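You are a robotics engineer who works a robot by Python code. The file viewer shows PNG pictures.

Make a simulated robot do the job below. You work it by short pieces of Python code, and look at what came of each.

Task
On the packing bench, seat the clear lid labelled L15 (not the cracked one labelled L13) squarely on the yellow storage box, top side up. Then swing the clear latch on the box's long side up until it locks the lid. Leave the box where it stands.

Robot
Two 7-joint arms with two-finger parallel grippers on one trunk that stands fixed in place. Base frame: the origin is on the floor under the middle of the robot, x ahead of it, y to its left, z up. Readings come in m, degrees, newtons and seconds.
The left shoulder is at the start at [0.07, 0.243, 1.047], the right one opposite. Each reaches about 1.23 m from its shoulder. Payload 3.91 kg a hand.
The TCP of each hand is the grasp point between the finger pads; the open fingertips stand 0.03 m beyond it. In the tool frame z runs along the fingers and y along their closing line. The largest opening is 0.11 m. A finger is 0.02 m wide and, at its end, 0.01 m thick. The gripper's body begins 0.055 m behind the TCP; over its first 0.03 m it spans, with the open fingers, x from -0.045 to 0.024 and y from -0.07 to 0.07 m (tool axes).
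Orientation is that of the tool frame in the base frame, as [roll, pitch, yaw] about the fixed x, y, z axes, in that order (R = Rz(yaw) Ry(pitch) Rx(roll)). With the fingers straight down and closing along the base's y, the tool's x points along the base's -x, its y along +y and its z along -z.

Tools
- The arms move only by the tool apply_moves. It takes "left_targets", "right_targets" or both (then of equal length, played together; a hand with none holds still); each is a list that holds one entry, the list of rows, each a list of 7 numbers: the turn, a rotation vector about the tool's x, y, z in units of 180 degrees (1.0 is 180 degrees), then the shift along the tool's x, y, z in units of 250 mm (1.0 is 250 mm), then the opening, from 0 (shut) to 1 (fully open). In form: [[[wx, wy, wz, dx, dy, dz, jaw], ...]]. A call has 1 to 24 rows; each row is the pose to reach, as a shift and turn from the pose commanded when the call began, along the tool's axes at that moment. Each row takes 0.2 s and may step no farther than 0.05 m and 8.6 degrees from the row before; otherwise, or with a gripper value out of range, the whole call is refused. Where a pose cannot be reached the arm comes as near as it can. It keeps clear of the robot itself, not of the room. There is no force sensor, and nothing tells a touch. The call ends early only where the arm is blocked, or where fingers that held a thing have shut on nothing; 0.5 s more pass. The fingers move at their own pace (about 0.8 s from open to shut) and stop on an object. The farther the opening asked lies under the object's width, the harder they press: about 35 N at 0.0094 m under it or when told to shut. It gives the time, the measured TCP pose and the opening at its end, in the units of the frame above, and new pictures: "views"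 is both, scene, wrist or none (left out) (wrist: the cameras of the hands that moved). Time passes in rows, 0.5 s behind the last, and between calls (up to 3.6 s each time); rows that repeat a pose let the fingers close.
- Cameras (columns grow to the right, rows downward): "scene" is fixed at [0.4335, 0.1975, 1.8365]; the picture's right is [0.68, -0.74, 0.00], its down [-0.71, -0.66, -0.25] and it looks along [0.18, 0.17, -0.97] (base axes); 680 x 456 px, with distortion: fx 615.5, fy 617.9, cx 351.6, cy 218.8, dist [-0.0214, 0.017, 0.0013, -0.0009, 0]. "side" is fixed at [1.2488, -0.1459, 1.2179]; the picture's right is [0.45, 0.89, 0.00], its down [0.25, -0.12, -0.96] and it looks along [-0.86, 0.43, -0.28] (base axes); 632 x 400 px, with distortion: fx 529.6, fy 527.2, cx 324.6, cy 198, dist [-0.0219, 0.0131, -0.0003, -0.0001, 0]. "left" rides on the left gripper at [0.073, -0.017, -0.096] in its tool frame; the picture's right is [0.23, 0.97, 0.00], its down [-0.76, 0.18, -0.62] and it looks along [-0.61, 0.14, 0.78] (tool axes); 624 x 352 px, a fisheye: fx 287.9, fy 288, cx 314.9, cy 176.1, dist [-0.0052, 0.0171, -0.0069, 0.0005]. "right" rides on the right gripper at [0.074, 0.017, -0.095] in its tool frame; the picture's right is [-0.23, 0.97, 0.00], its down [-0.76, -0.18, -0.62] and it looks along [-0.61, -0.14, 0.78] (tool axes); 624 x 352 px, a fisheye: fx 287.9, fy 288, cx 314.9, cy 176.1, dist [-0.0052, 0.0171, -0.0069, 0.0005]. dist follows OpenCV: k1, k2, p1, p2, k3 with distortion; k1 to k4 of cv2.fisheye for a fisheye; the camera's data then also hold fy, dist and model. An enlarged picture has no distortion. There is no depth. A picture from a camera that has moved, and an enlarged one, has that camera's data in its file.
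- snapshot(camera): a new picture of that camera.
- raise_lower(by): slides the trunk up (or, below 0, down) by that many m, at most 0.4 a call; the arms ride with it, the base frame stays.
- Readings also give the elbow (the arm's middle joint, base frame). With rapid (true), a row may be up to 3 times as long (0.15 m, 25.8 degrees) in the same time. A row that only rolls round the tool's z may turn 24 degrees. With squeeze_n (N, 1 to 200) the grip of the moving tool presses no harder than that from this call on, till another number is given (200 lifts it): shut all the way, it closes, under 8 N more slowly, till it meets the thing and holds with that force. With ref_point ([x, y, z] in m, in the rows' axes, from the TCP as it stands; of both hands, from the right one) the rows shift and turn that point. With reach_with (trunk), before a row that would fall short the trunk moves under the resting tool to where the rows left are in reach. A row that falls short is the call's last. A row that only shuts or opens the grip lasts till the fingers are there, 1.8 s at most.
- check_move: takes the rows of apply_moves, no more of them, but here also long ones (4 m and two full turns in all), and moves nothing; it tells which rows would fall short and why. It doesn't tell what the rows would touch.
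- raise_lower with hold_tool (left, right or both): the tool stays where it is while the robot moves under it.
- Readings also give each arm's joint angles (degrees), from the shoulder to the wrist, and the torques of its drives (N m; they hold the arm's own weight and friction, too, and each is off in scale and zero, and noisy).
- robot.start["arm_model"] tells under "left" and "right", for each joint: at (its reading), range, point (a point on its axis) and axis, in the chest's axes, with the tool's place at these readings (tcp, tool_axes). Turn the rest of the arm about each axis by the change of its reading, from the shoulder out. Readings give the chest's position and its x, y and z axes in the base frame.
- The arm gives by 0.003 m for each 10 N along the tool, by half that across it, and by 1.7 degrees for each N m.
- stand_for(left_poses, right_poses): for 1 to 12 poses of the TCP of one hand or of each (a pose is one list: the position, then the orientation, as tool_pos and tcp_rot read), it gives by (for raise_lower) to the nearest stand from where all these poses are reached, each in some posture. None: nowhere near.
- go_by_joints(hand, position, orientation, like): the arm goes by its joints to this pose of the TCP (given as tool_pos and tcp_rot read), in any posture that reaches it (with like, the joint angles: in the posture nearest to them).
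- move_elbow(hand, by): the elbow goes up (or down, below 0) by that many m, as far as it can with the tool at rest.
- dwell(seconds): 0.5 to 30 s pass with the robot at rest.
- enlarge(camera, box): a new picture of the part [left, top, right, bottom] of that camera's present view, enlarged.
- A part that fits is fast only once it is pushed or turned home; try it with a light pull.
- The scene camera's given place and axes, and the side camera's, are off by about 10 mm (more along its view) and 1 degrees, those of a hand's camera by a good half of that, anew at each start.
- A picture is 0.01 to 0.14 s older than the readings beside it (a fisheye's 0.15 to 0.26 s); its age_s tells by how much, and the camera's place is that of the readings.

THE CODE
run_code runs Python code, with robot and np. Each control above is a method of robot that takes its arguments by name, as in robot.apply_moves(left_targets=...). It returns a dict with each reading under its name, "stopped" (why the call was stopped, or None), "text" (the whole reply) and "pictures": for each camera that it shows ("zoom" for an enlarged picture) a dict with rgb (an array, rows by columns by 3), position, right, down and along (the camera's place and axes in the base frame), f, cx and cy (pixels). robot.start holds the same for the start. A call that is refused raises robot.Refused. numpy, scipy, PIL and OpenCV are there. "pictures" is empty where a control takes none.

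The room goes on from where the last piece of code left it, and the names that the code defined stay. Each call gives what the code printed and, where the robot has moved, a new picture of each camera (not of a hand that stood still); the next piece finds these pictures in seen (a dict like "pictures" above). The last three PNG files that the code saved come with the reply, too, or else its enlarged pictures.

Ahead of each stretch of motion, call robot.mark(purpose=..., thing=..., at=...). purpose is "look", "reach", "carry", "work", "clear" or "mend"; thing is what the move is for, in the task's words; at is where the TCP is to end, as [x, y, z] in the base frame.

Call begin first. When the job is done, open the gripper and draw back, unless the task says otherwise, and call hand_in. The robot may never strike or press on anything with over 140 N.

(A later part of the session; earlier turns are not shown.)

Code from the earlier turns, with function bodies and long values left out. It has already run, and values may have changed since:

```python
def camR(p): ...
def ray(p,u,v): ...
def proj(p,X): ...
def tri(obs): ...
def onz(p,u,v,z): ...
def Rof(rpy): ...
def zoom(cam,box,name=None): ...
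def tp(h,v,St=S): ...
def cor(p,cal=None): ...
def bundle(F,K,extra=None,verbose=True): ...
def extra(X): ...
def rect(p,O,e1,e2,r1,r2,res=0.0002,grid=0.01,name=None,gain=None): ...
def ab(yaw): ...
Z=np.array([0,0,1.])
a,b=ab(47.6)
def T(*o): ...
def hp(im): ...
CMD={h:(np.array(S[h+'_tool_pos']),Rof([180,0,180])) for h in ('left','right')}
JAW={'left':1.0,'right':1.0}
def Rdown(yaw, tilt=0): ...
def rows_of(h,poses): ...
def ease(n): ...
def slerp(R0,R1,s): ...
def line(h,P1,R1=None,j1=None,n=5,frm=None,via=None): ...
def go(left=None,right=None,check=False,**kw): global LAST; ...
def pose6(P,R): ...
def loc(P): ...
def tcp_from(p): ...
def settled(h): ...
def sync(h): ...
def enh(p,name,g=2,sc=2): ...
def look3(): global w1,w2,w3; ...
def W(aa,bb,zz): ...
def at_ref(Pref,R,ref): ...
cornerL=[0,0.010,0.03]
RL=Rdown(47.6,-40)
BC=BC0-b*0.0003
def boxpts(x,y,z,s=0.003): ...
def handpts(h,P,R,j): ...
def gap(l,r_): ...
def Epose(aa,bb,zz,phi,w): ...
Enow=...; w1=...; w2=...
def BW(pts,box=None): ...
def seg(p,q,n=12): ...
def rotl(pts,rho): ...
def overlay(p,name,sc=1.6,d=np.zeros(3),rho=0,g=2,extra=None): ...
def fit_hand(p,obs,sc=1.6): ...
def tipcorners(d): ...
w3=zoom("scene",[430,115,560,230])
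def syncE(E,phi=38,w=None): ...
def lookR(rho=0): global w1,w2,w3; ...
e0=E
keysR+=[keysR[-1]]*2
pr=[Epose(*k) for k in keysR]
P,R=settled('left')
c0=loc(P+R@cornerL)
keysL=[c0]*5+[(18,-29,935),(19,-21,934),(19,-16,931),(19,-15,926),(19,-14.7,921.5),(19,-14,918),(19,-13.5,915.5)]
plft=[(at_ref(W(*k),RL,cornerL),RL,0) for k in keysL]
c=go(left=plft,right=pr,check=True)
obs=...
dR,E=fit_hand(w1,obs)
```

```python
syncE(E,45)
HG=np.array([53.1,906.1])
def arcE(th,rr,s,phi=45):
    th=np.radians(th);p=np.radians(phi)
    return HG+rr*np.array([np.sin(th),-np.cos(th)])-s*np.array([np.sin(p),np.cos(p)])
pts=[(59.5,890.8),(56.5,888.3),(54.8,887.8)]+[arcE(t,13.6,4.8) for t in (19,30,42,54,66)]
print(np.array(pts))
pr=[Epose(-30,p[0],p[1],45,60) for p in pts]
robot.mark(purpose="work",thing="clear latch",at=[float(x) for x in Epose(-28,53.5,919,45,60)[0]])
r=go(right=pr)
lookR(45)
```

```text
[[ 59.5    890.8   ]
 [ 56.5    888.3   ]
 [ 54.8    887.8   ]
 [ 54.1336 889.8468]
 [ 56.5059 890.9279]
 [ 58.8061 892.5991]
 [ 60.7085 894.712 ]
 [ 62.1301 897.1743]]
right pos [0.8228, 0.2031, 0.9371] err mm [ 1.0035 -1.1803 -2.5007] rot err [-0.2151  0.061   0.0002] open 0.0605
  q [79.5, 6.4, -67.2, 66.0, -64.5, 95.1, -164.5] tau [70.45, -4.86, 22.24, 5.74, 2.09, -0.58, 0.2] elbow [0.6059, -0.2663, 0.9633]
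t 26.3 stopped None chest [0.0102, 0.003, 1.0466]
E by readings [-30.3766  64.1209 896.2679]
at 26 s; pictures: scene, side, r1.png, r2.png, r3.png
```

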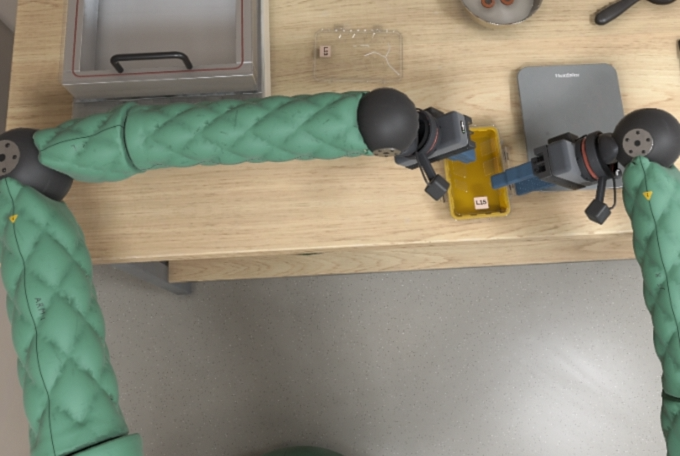

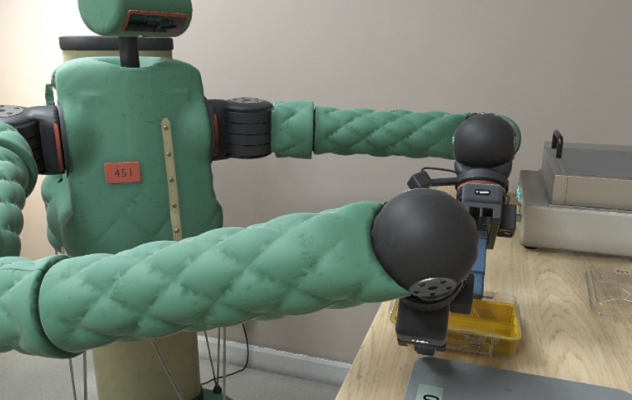

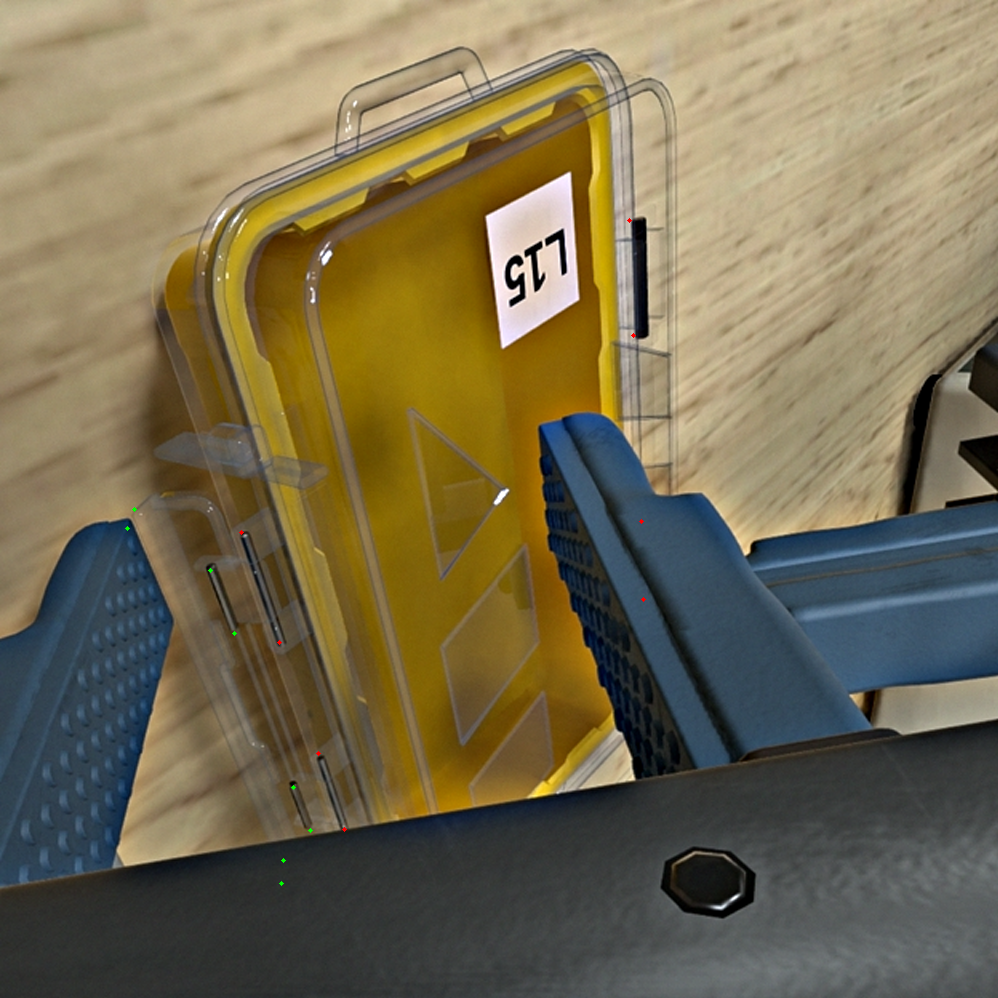

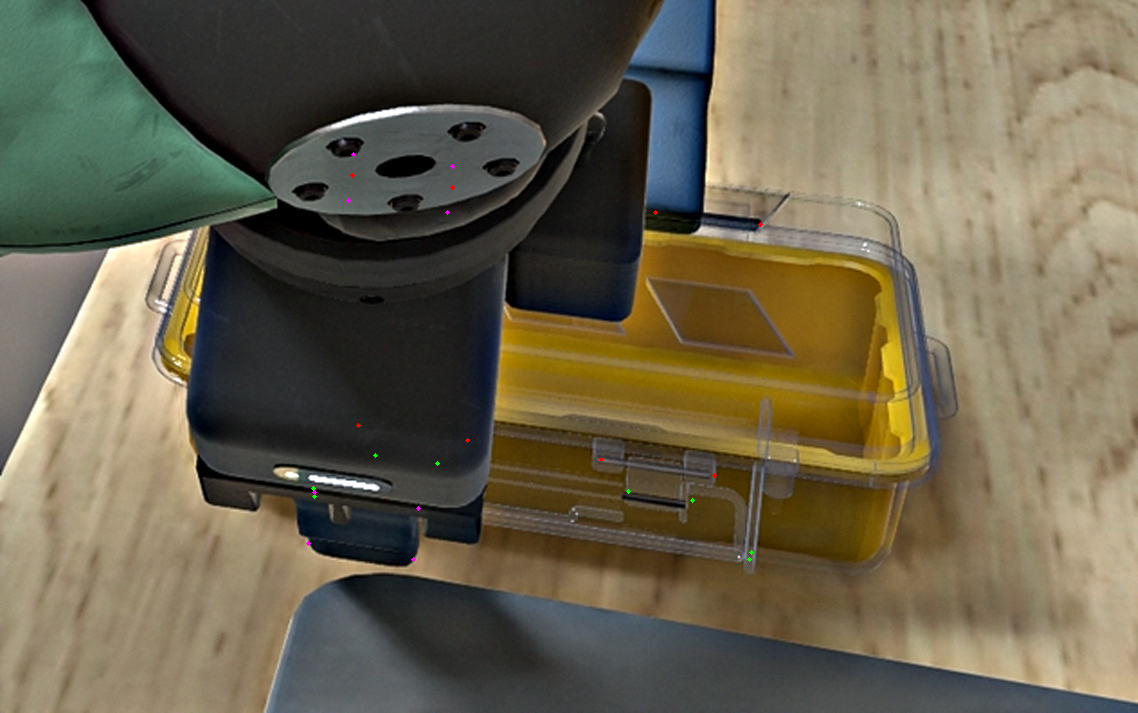

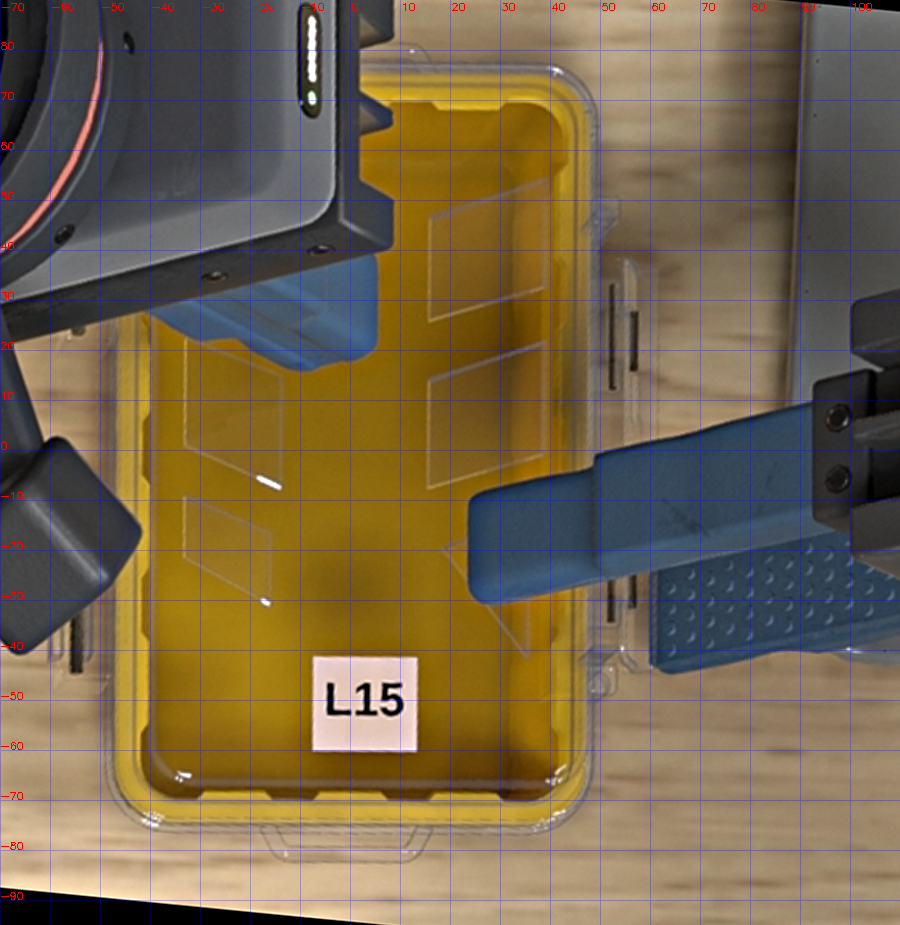

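```python
BOX=np.array([0.4,0.1,0])
obs=[((-33.9,52.8,906.1),(244,534)),((-12.8,52.8,906.1),(281,644)),((12.8,52.8,906.1),(320,757)),
((-45.2,-55.2,908.6),(638,221)),((-22.5,-55.2,908.6),(642,336))]
dR,E=fit_hand(w1,obs)
w4=zoom("right",[232,80,322,170]);overlay(w4,'r1.png',1.8,d=dR,rho=30,g=3,extra=tipcorners(dR*0))
w5=zoom("side",[450,315,510,365]);overlay(w5,'r2.png',1.8,rho=30,g=3)
w6=zoom("scene",[485,140,535,200]);overlay(w6,'r3.png',1.8,rho=30,g=3,extra=tipcorners(dR))
print(rotl([(0,57.8,891.2),(0,51.6,891.2)],30))
```

```text
hand offset [-0.3607  0.3893 -1.7658] res px [ 0.1  0.4  1.1  1.1  0.8  0.2 -1.2 -1.6 -1.2 -0.5] E [-30.0438  63.0936 894.2151]
[[  0.      64.5801 895.6962]
 [  0.      59.2108 892.5962]]
at 26 s; pictures: r1.png, r2.png, r3.png
```

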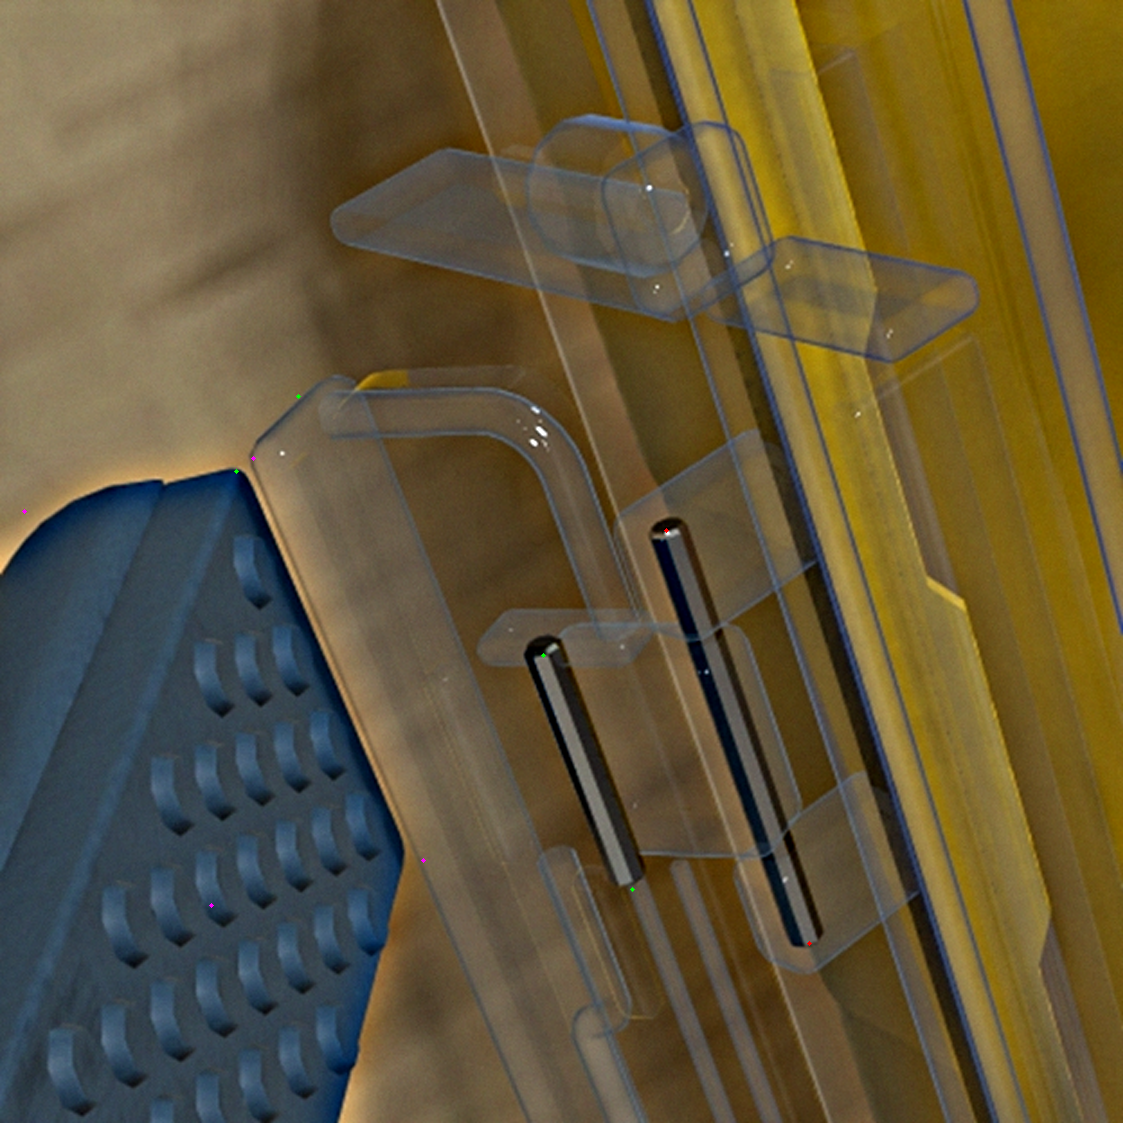

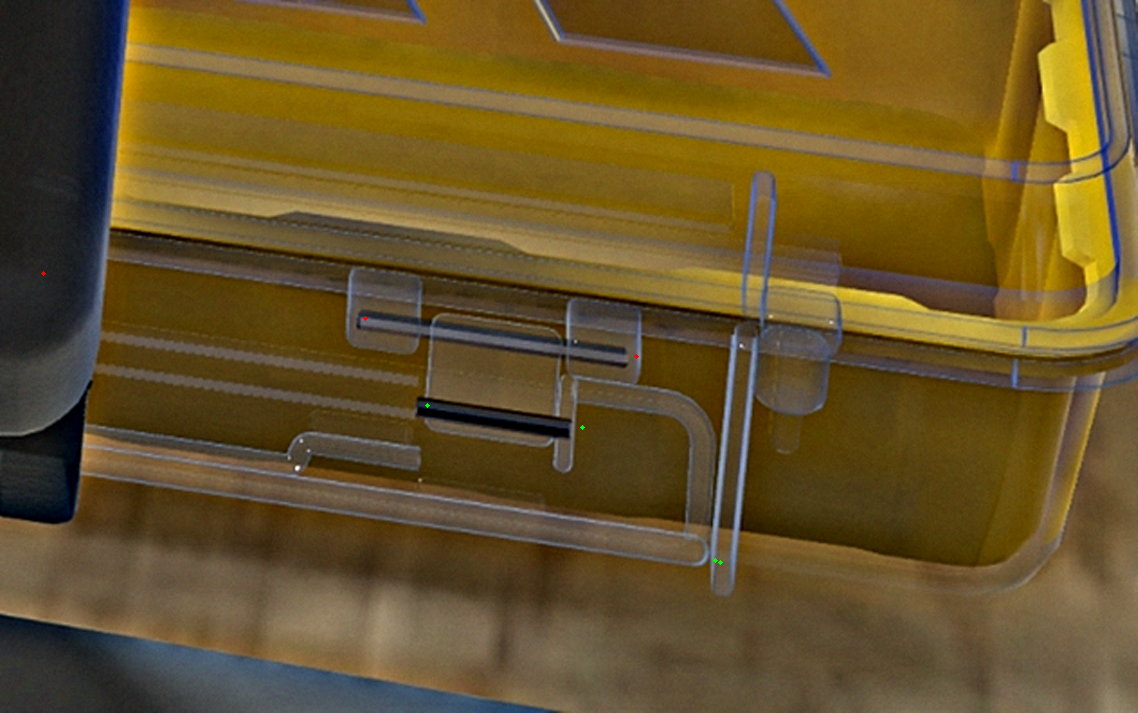

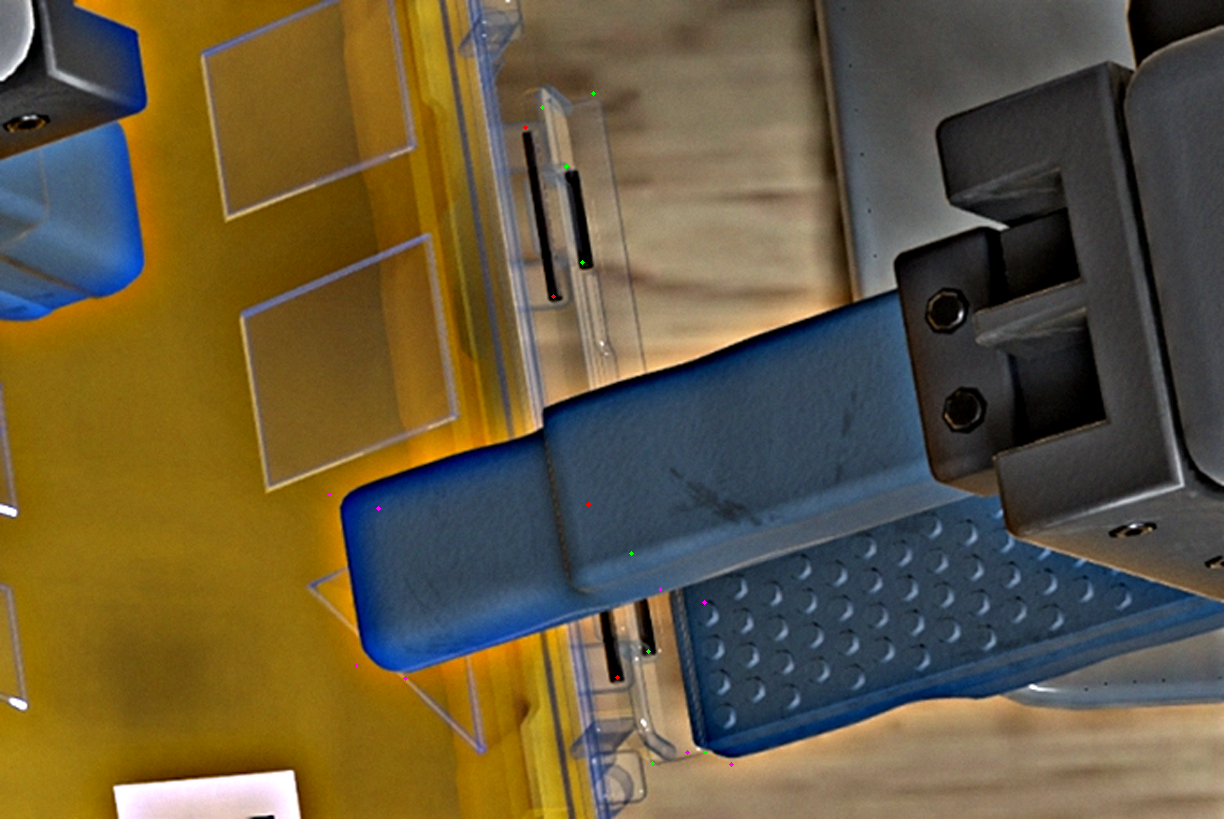

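```python
pts=[(62.8,893.6),(61,890.7),(58.5,888.3),(56.8,887.8)]
r=go(right=[Epose(-30,p[0],p[1],45,60) for p in pts])
def lookN(rho):
    global w1,w4,w5
    w1=zoom("right",[220,20,480,230]);overlay(w1,'r1.png',d=dR,rho=rho)
    w4=zoom("right",[222,80,312,170]);overlay(w4,'r2.png',1.8,d=dR,rho=rho,g=3)
    w5=zoom("side",[450,315,510,365]);overlay(w5,'r3.png',1.8,rho=rho,g=3)
    print('E by readings',Enow()+np.array([dR@a,dR@b,dR[2]])*1000)
dR=dR*0.5
lookN(30)
```

```text
right pos [0.819, 0.206, 0.9306] err mm [ 1.1395 -1.8744  0.3736] rot err [-0.2151  0.061   0.0002] open 0.0599
  q [79.0, 6.3, -67.4, 66.3, -64.9, 94.7, -164.4] tau [62.45, -8.29, 16.43, 4.61, 0.77, -0.64, 0.25] elbow [0.6036, -0.2675, 0.9551]
t 27.2 stopped None chest [0.0086, 0.0031, 1.0467]
E by readings [-31.1673  58.0344 888.4954]
at 27 s; pictures: scene, right, side, r1.png, r2.png, r3.png
```

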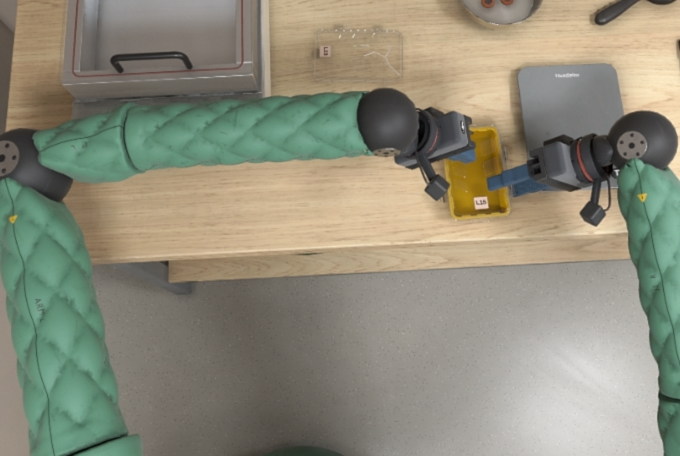

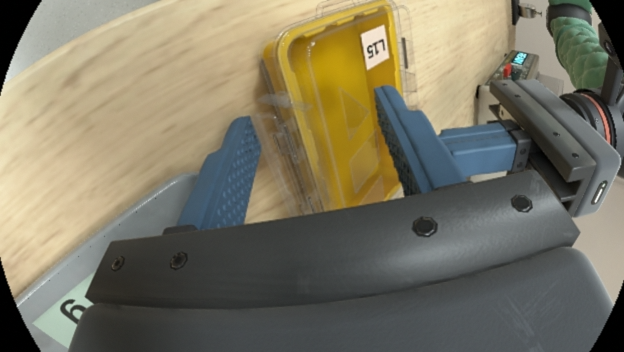

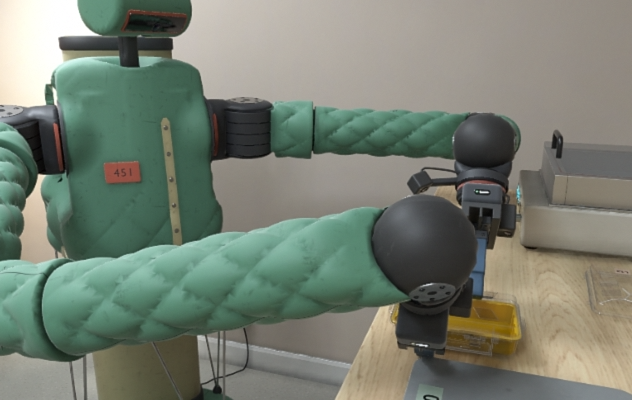

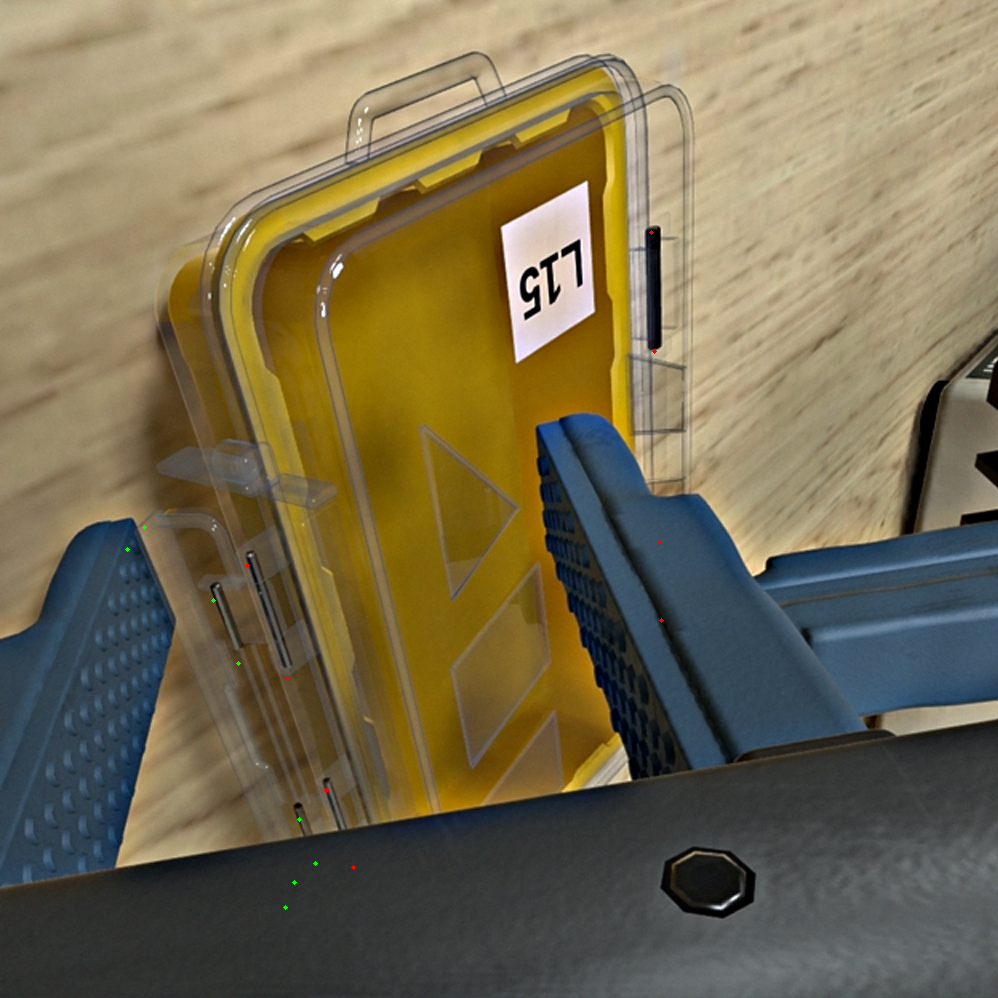

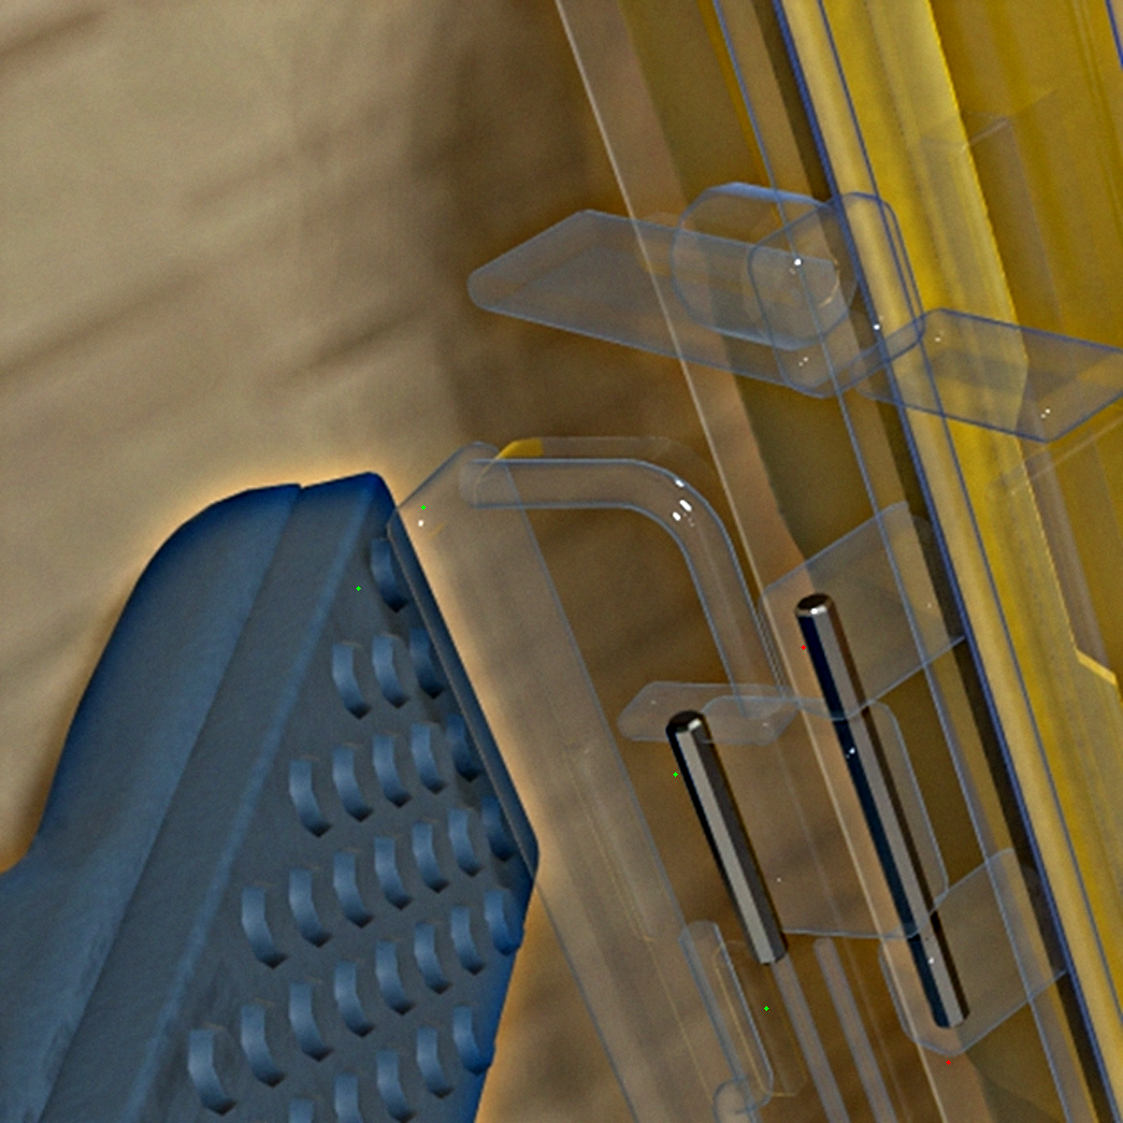

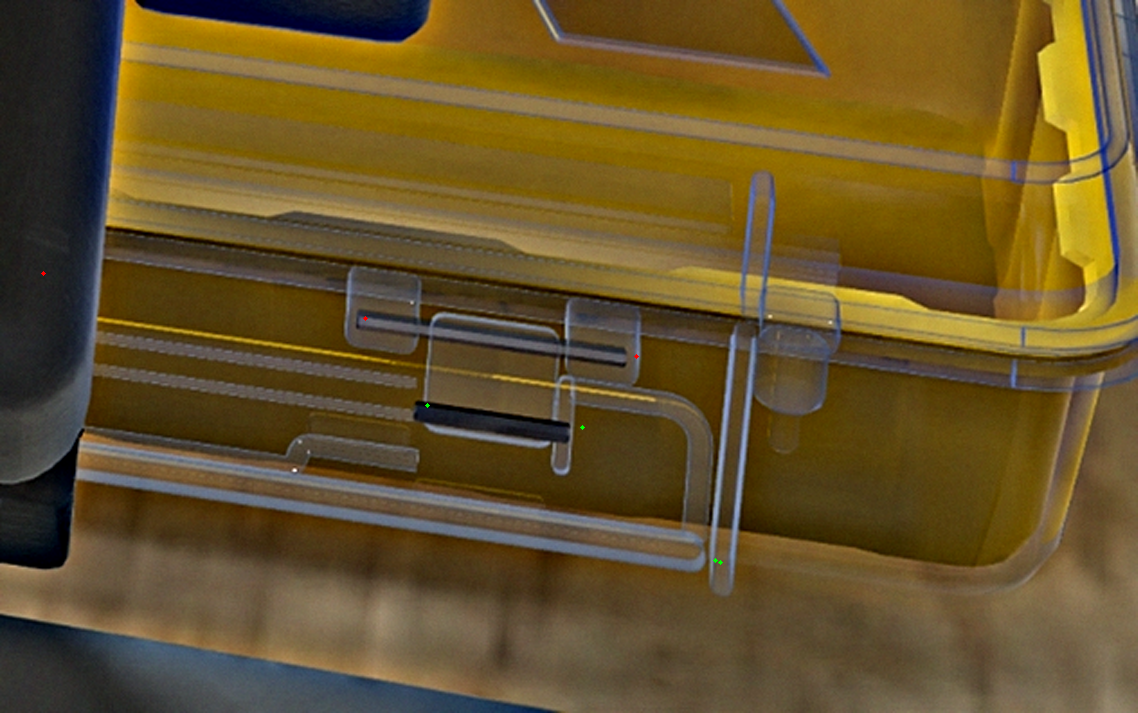

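```python
obs=[((-33.9,52.8,906.1),(250,554)),((-12.8,52.8,906.1),(288,667)),((12.8,52.8,906.1),(327,780)),
((-45.2,-55.2,908.6),(653,229)),((-22.5,-55.2,908.6),(655,347))]
dR,E=fit_hand(w1,obs)
print(rotl([(0,57.8,891.2),(0,51.6,891.2)],27))
w2=zoom("side",[400,320,480,380]);overlay(w2,'r1.png',1.8,extra=tipcorners(dR),rho=27)
w6=zoom("scene",[485,140,535,200]);overlay(w6,'r2.png',1.8,rho=27,g=3,extra=tipcorners(dR))
```

```text
hand offset [0.2792 1.8376 0.1549] res px [ 0.2  0.9  0.8  0.6  0.7  0.1 -1.3 -1.3 -0.8 -0.7] E [-30.7077  59.6772 889.5332]
[[  0.      64.0195 895.094 ]
 [  0.      58.4953 892.2792]]
at 27 s; pictures: r1.png, r2.png
```

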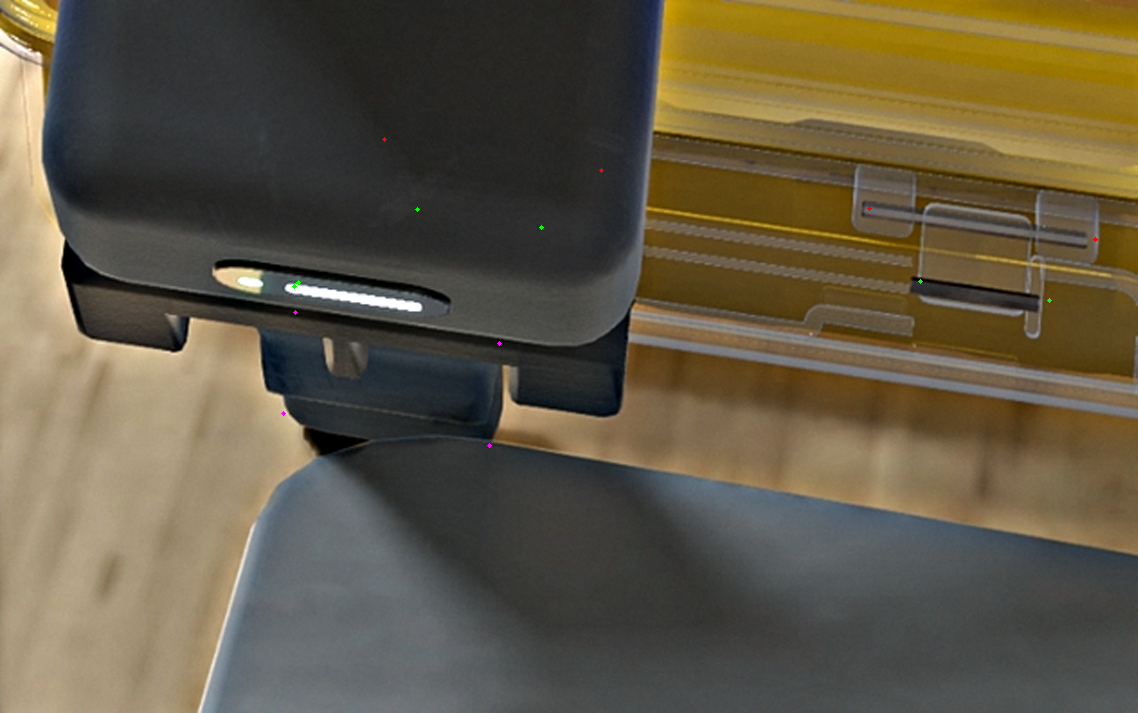

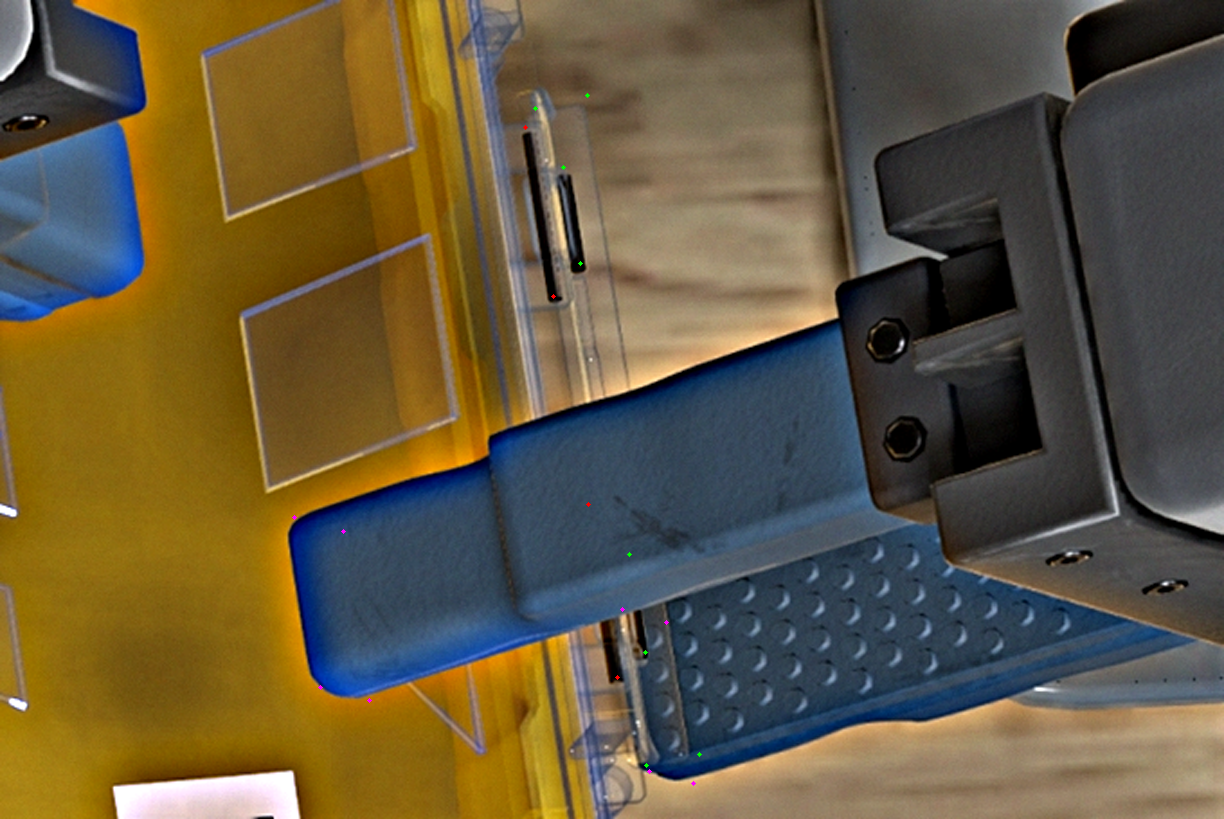

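```python
pts=[(57,890.3),(58.3,892.6),(60.2,895.2),(62.2,897.4),(63.7,899.7),(64.7,902.2),(65.1,904.5)]
r=go(right=[Epose(-30,p[0],p[1],45,60) for p in pts])
dR=(b*1.2-Z*0.5)/1000
lookN(80)
w6=zoom("scene",[485,140,535,200]);overlay(w6,'r3.png',1.8,rho=80,g=3,extra=tipcorners(dR))
```

```text
right pos [0.8251, 0.2021, 0.944] err mm [ 1.1104 -0.1777 -2.9264] rot err [-0.2151  0.061   0.0002] open 0.0604
  q [80.0, 6.2, -66.9, 65.5, -64.3, 95.7, -164.4] tau [67.1, -4.1, 21.08, 4.02, 0.94, -0.59, 0.13] elbow [0.6069, -0.2661, 0.9667]
t 29.1 stopped None chest [0.0091, 0.0033, 1.0466]
E by readings [-29.4734  65.3177 904.4943]
at 29 s; pictures: scene, right, side, r1.png, r2.png, r3.png
```

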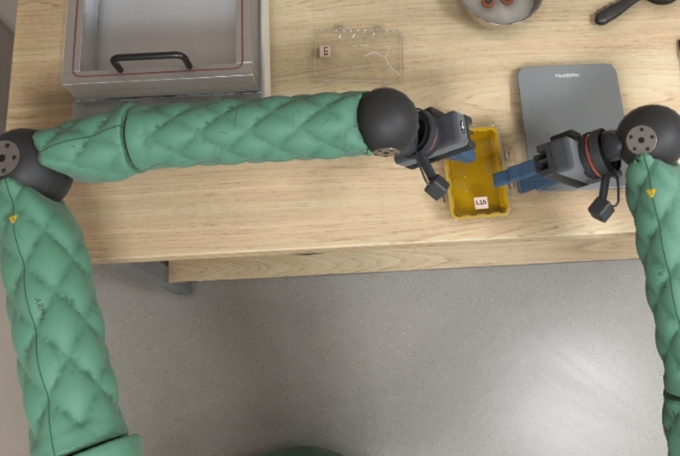

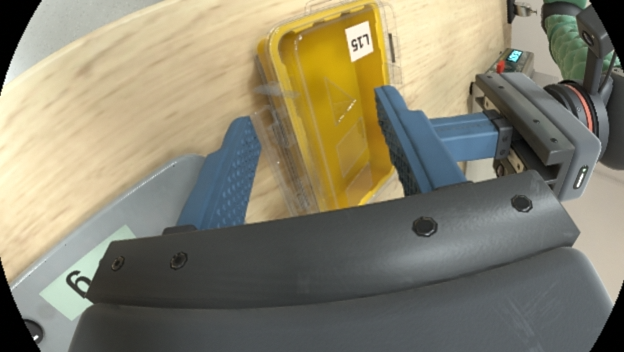

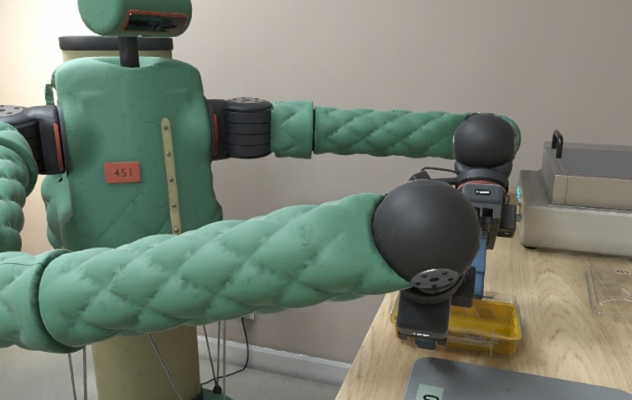

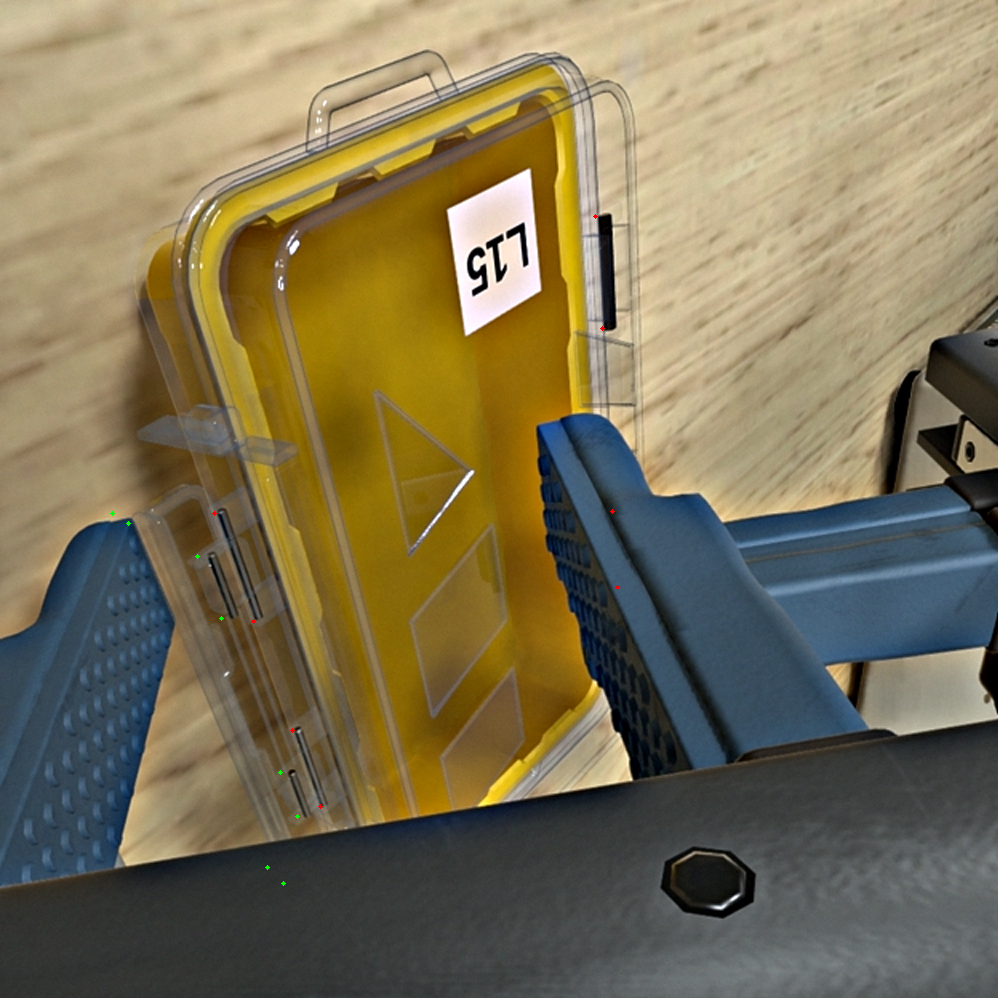

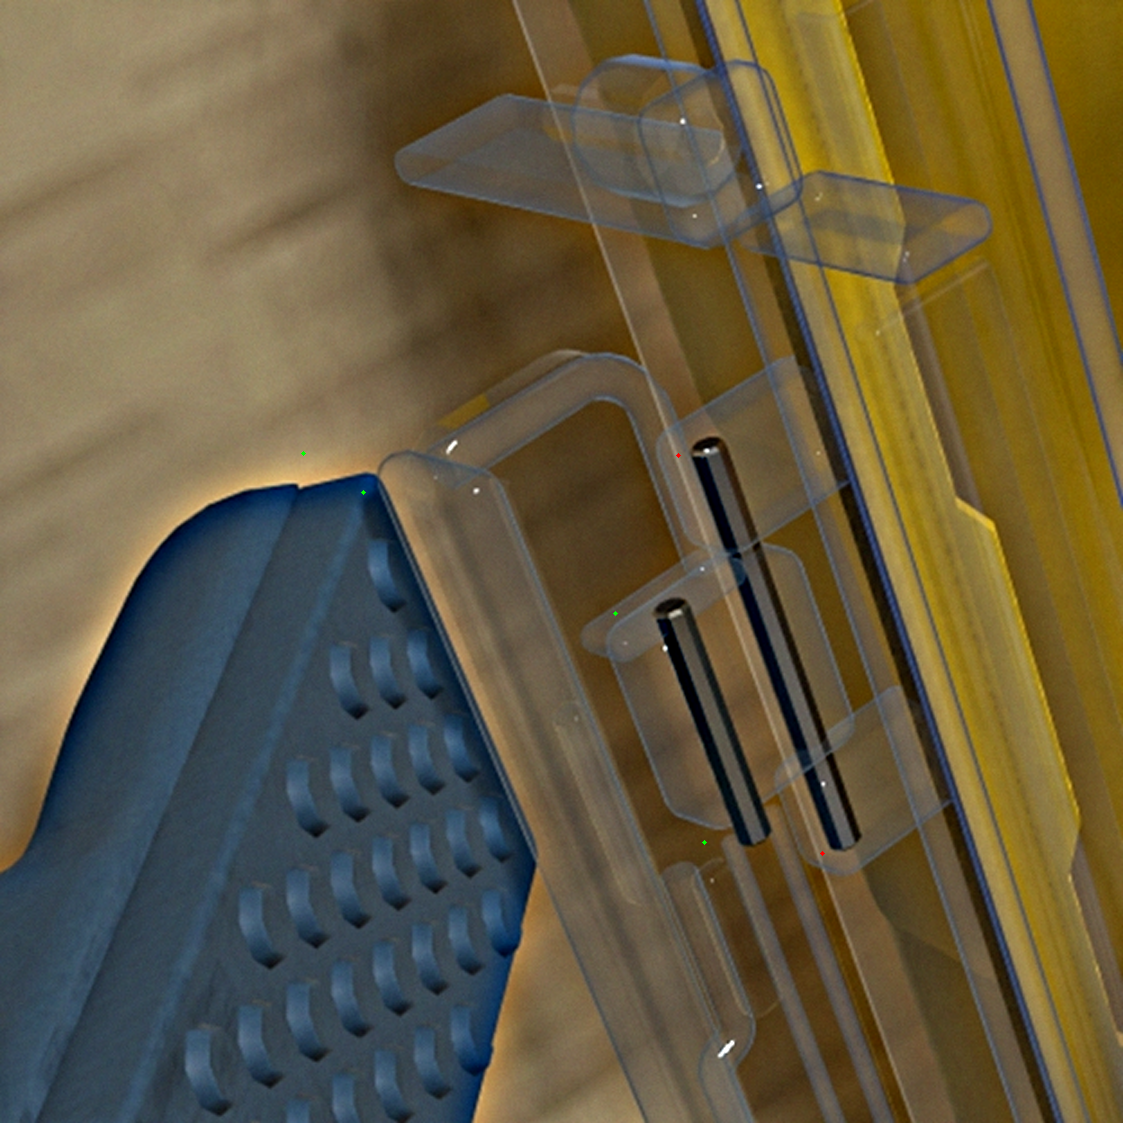

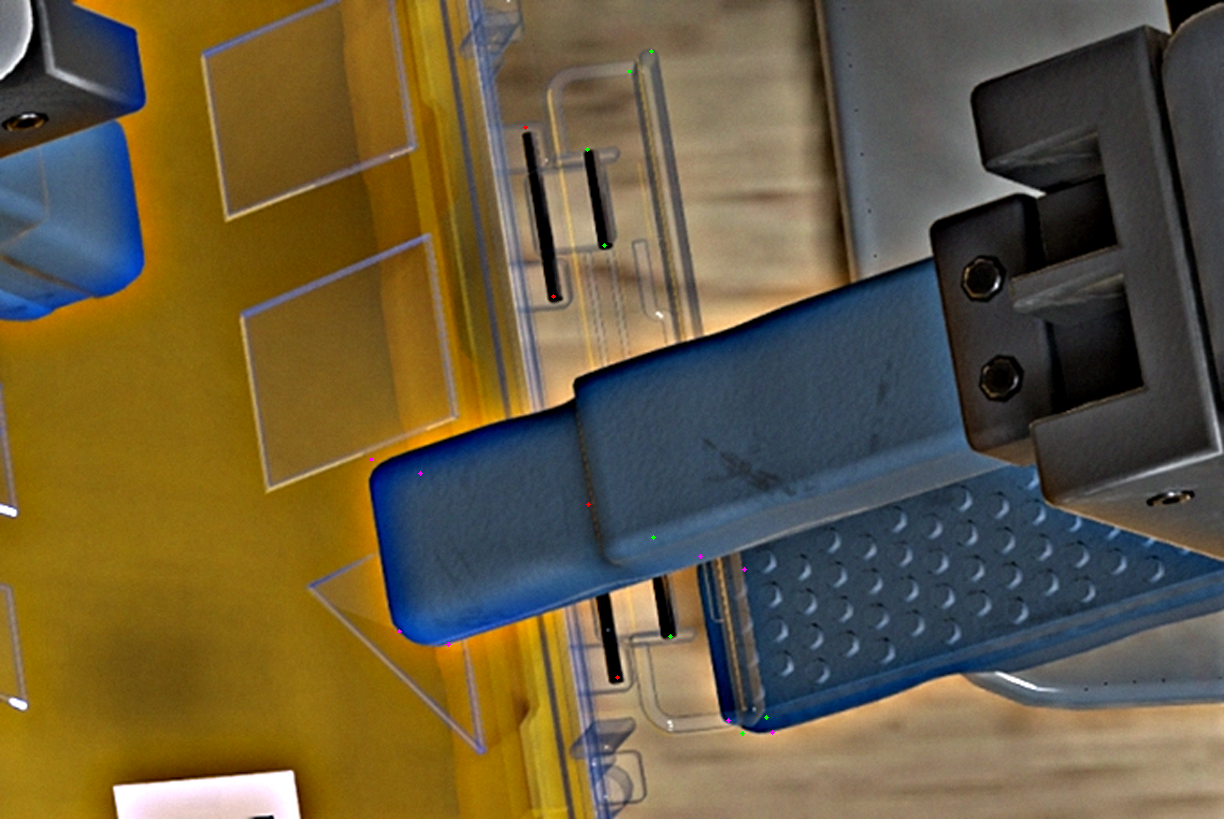

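```python
pts=[(64.8,907.6),(63.6,910.8),(61.7,913.4),(59.4,915.4),(56.8,917.1),(54,918)]
r=go(right=[Epose(-30+0.25*(i+1),p[0],p[1],45,60) for i,p in enumerate(pts)])
lookN(170)
w6=zoom("scene",[485,140,535,200]);overlay(w6,'r1.png',1.8,rho=170,g=3,extra=tipcorners(dR))
```

```text
right pos [0.8166, 0.2102, 0.9574] err mm [-0.2042 -0.6701 -3.0264] rot err [-0.1476  0.135  -0.1   ] open 0.0604
  q [80.5, 5.8, -66.5, 66.1, -64.0, 95.6, -163.0] tau [67.94, -4.42, 20.5, 3.98, 0.8, -0.54, 0.32] elbow [0.6056, -0.2629, 0.9733]
t 30.8 stopped None chest [0.009, 0.0034, 1.0465]
E by readings [-28.4559  54.5542 917.1483]
at 31 s; pictures: scene, right, side, r2.png, r3.png, r1.png
```

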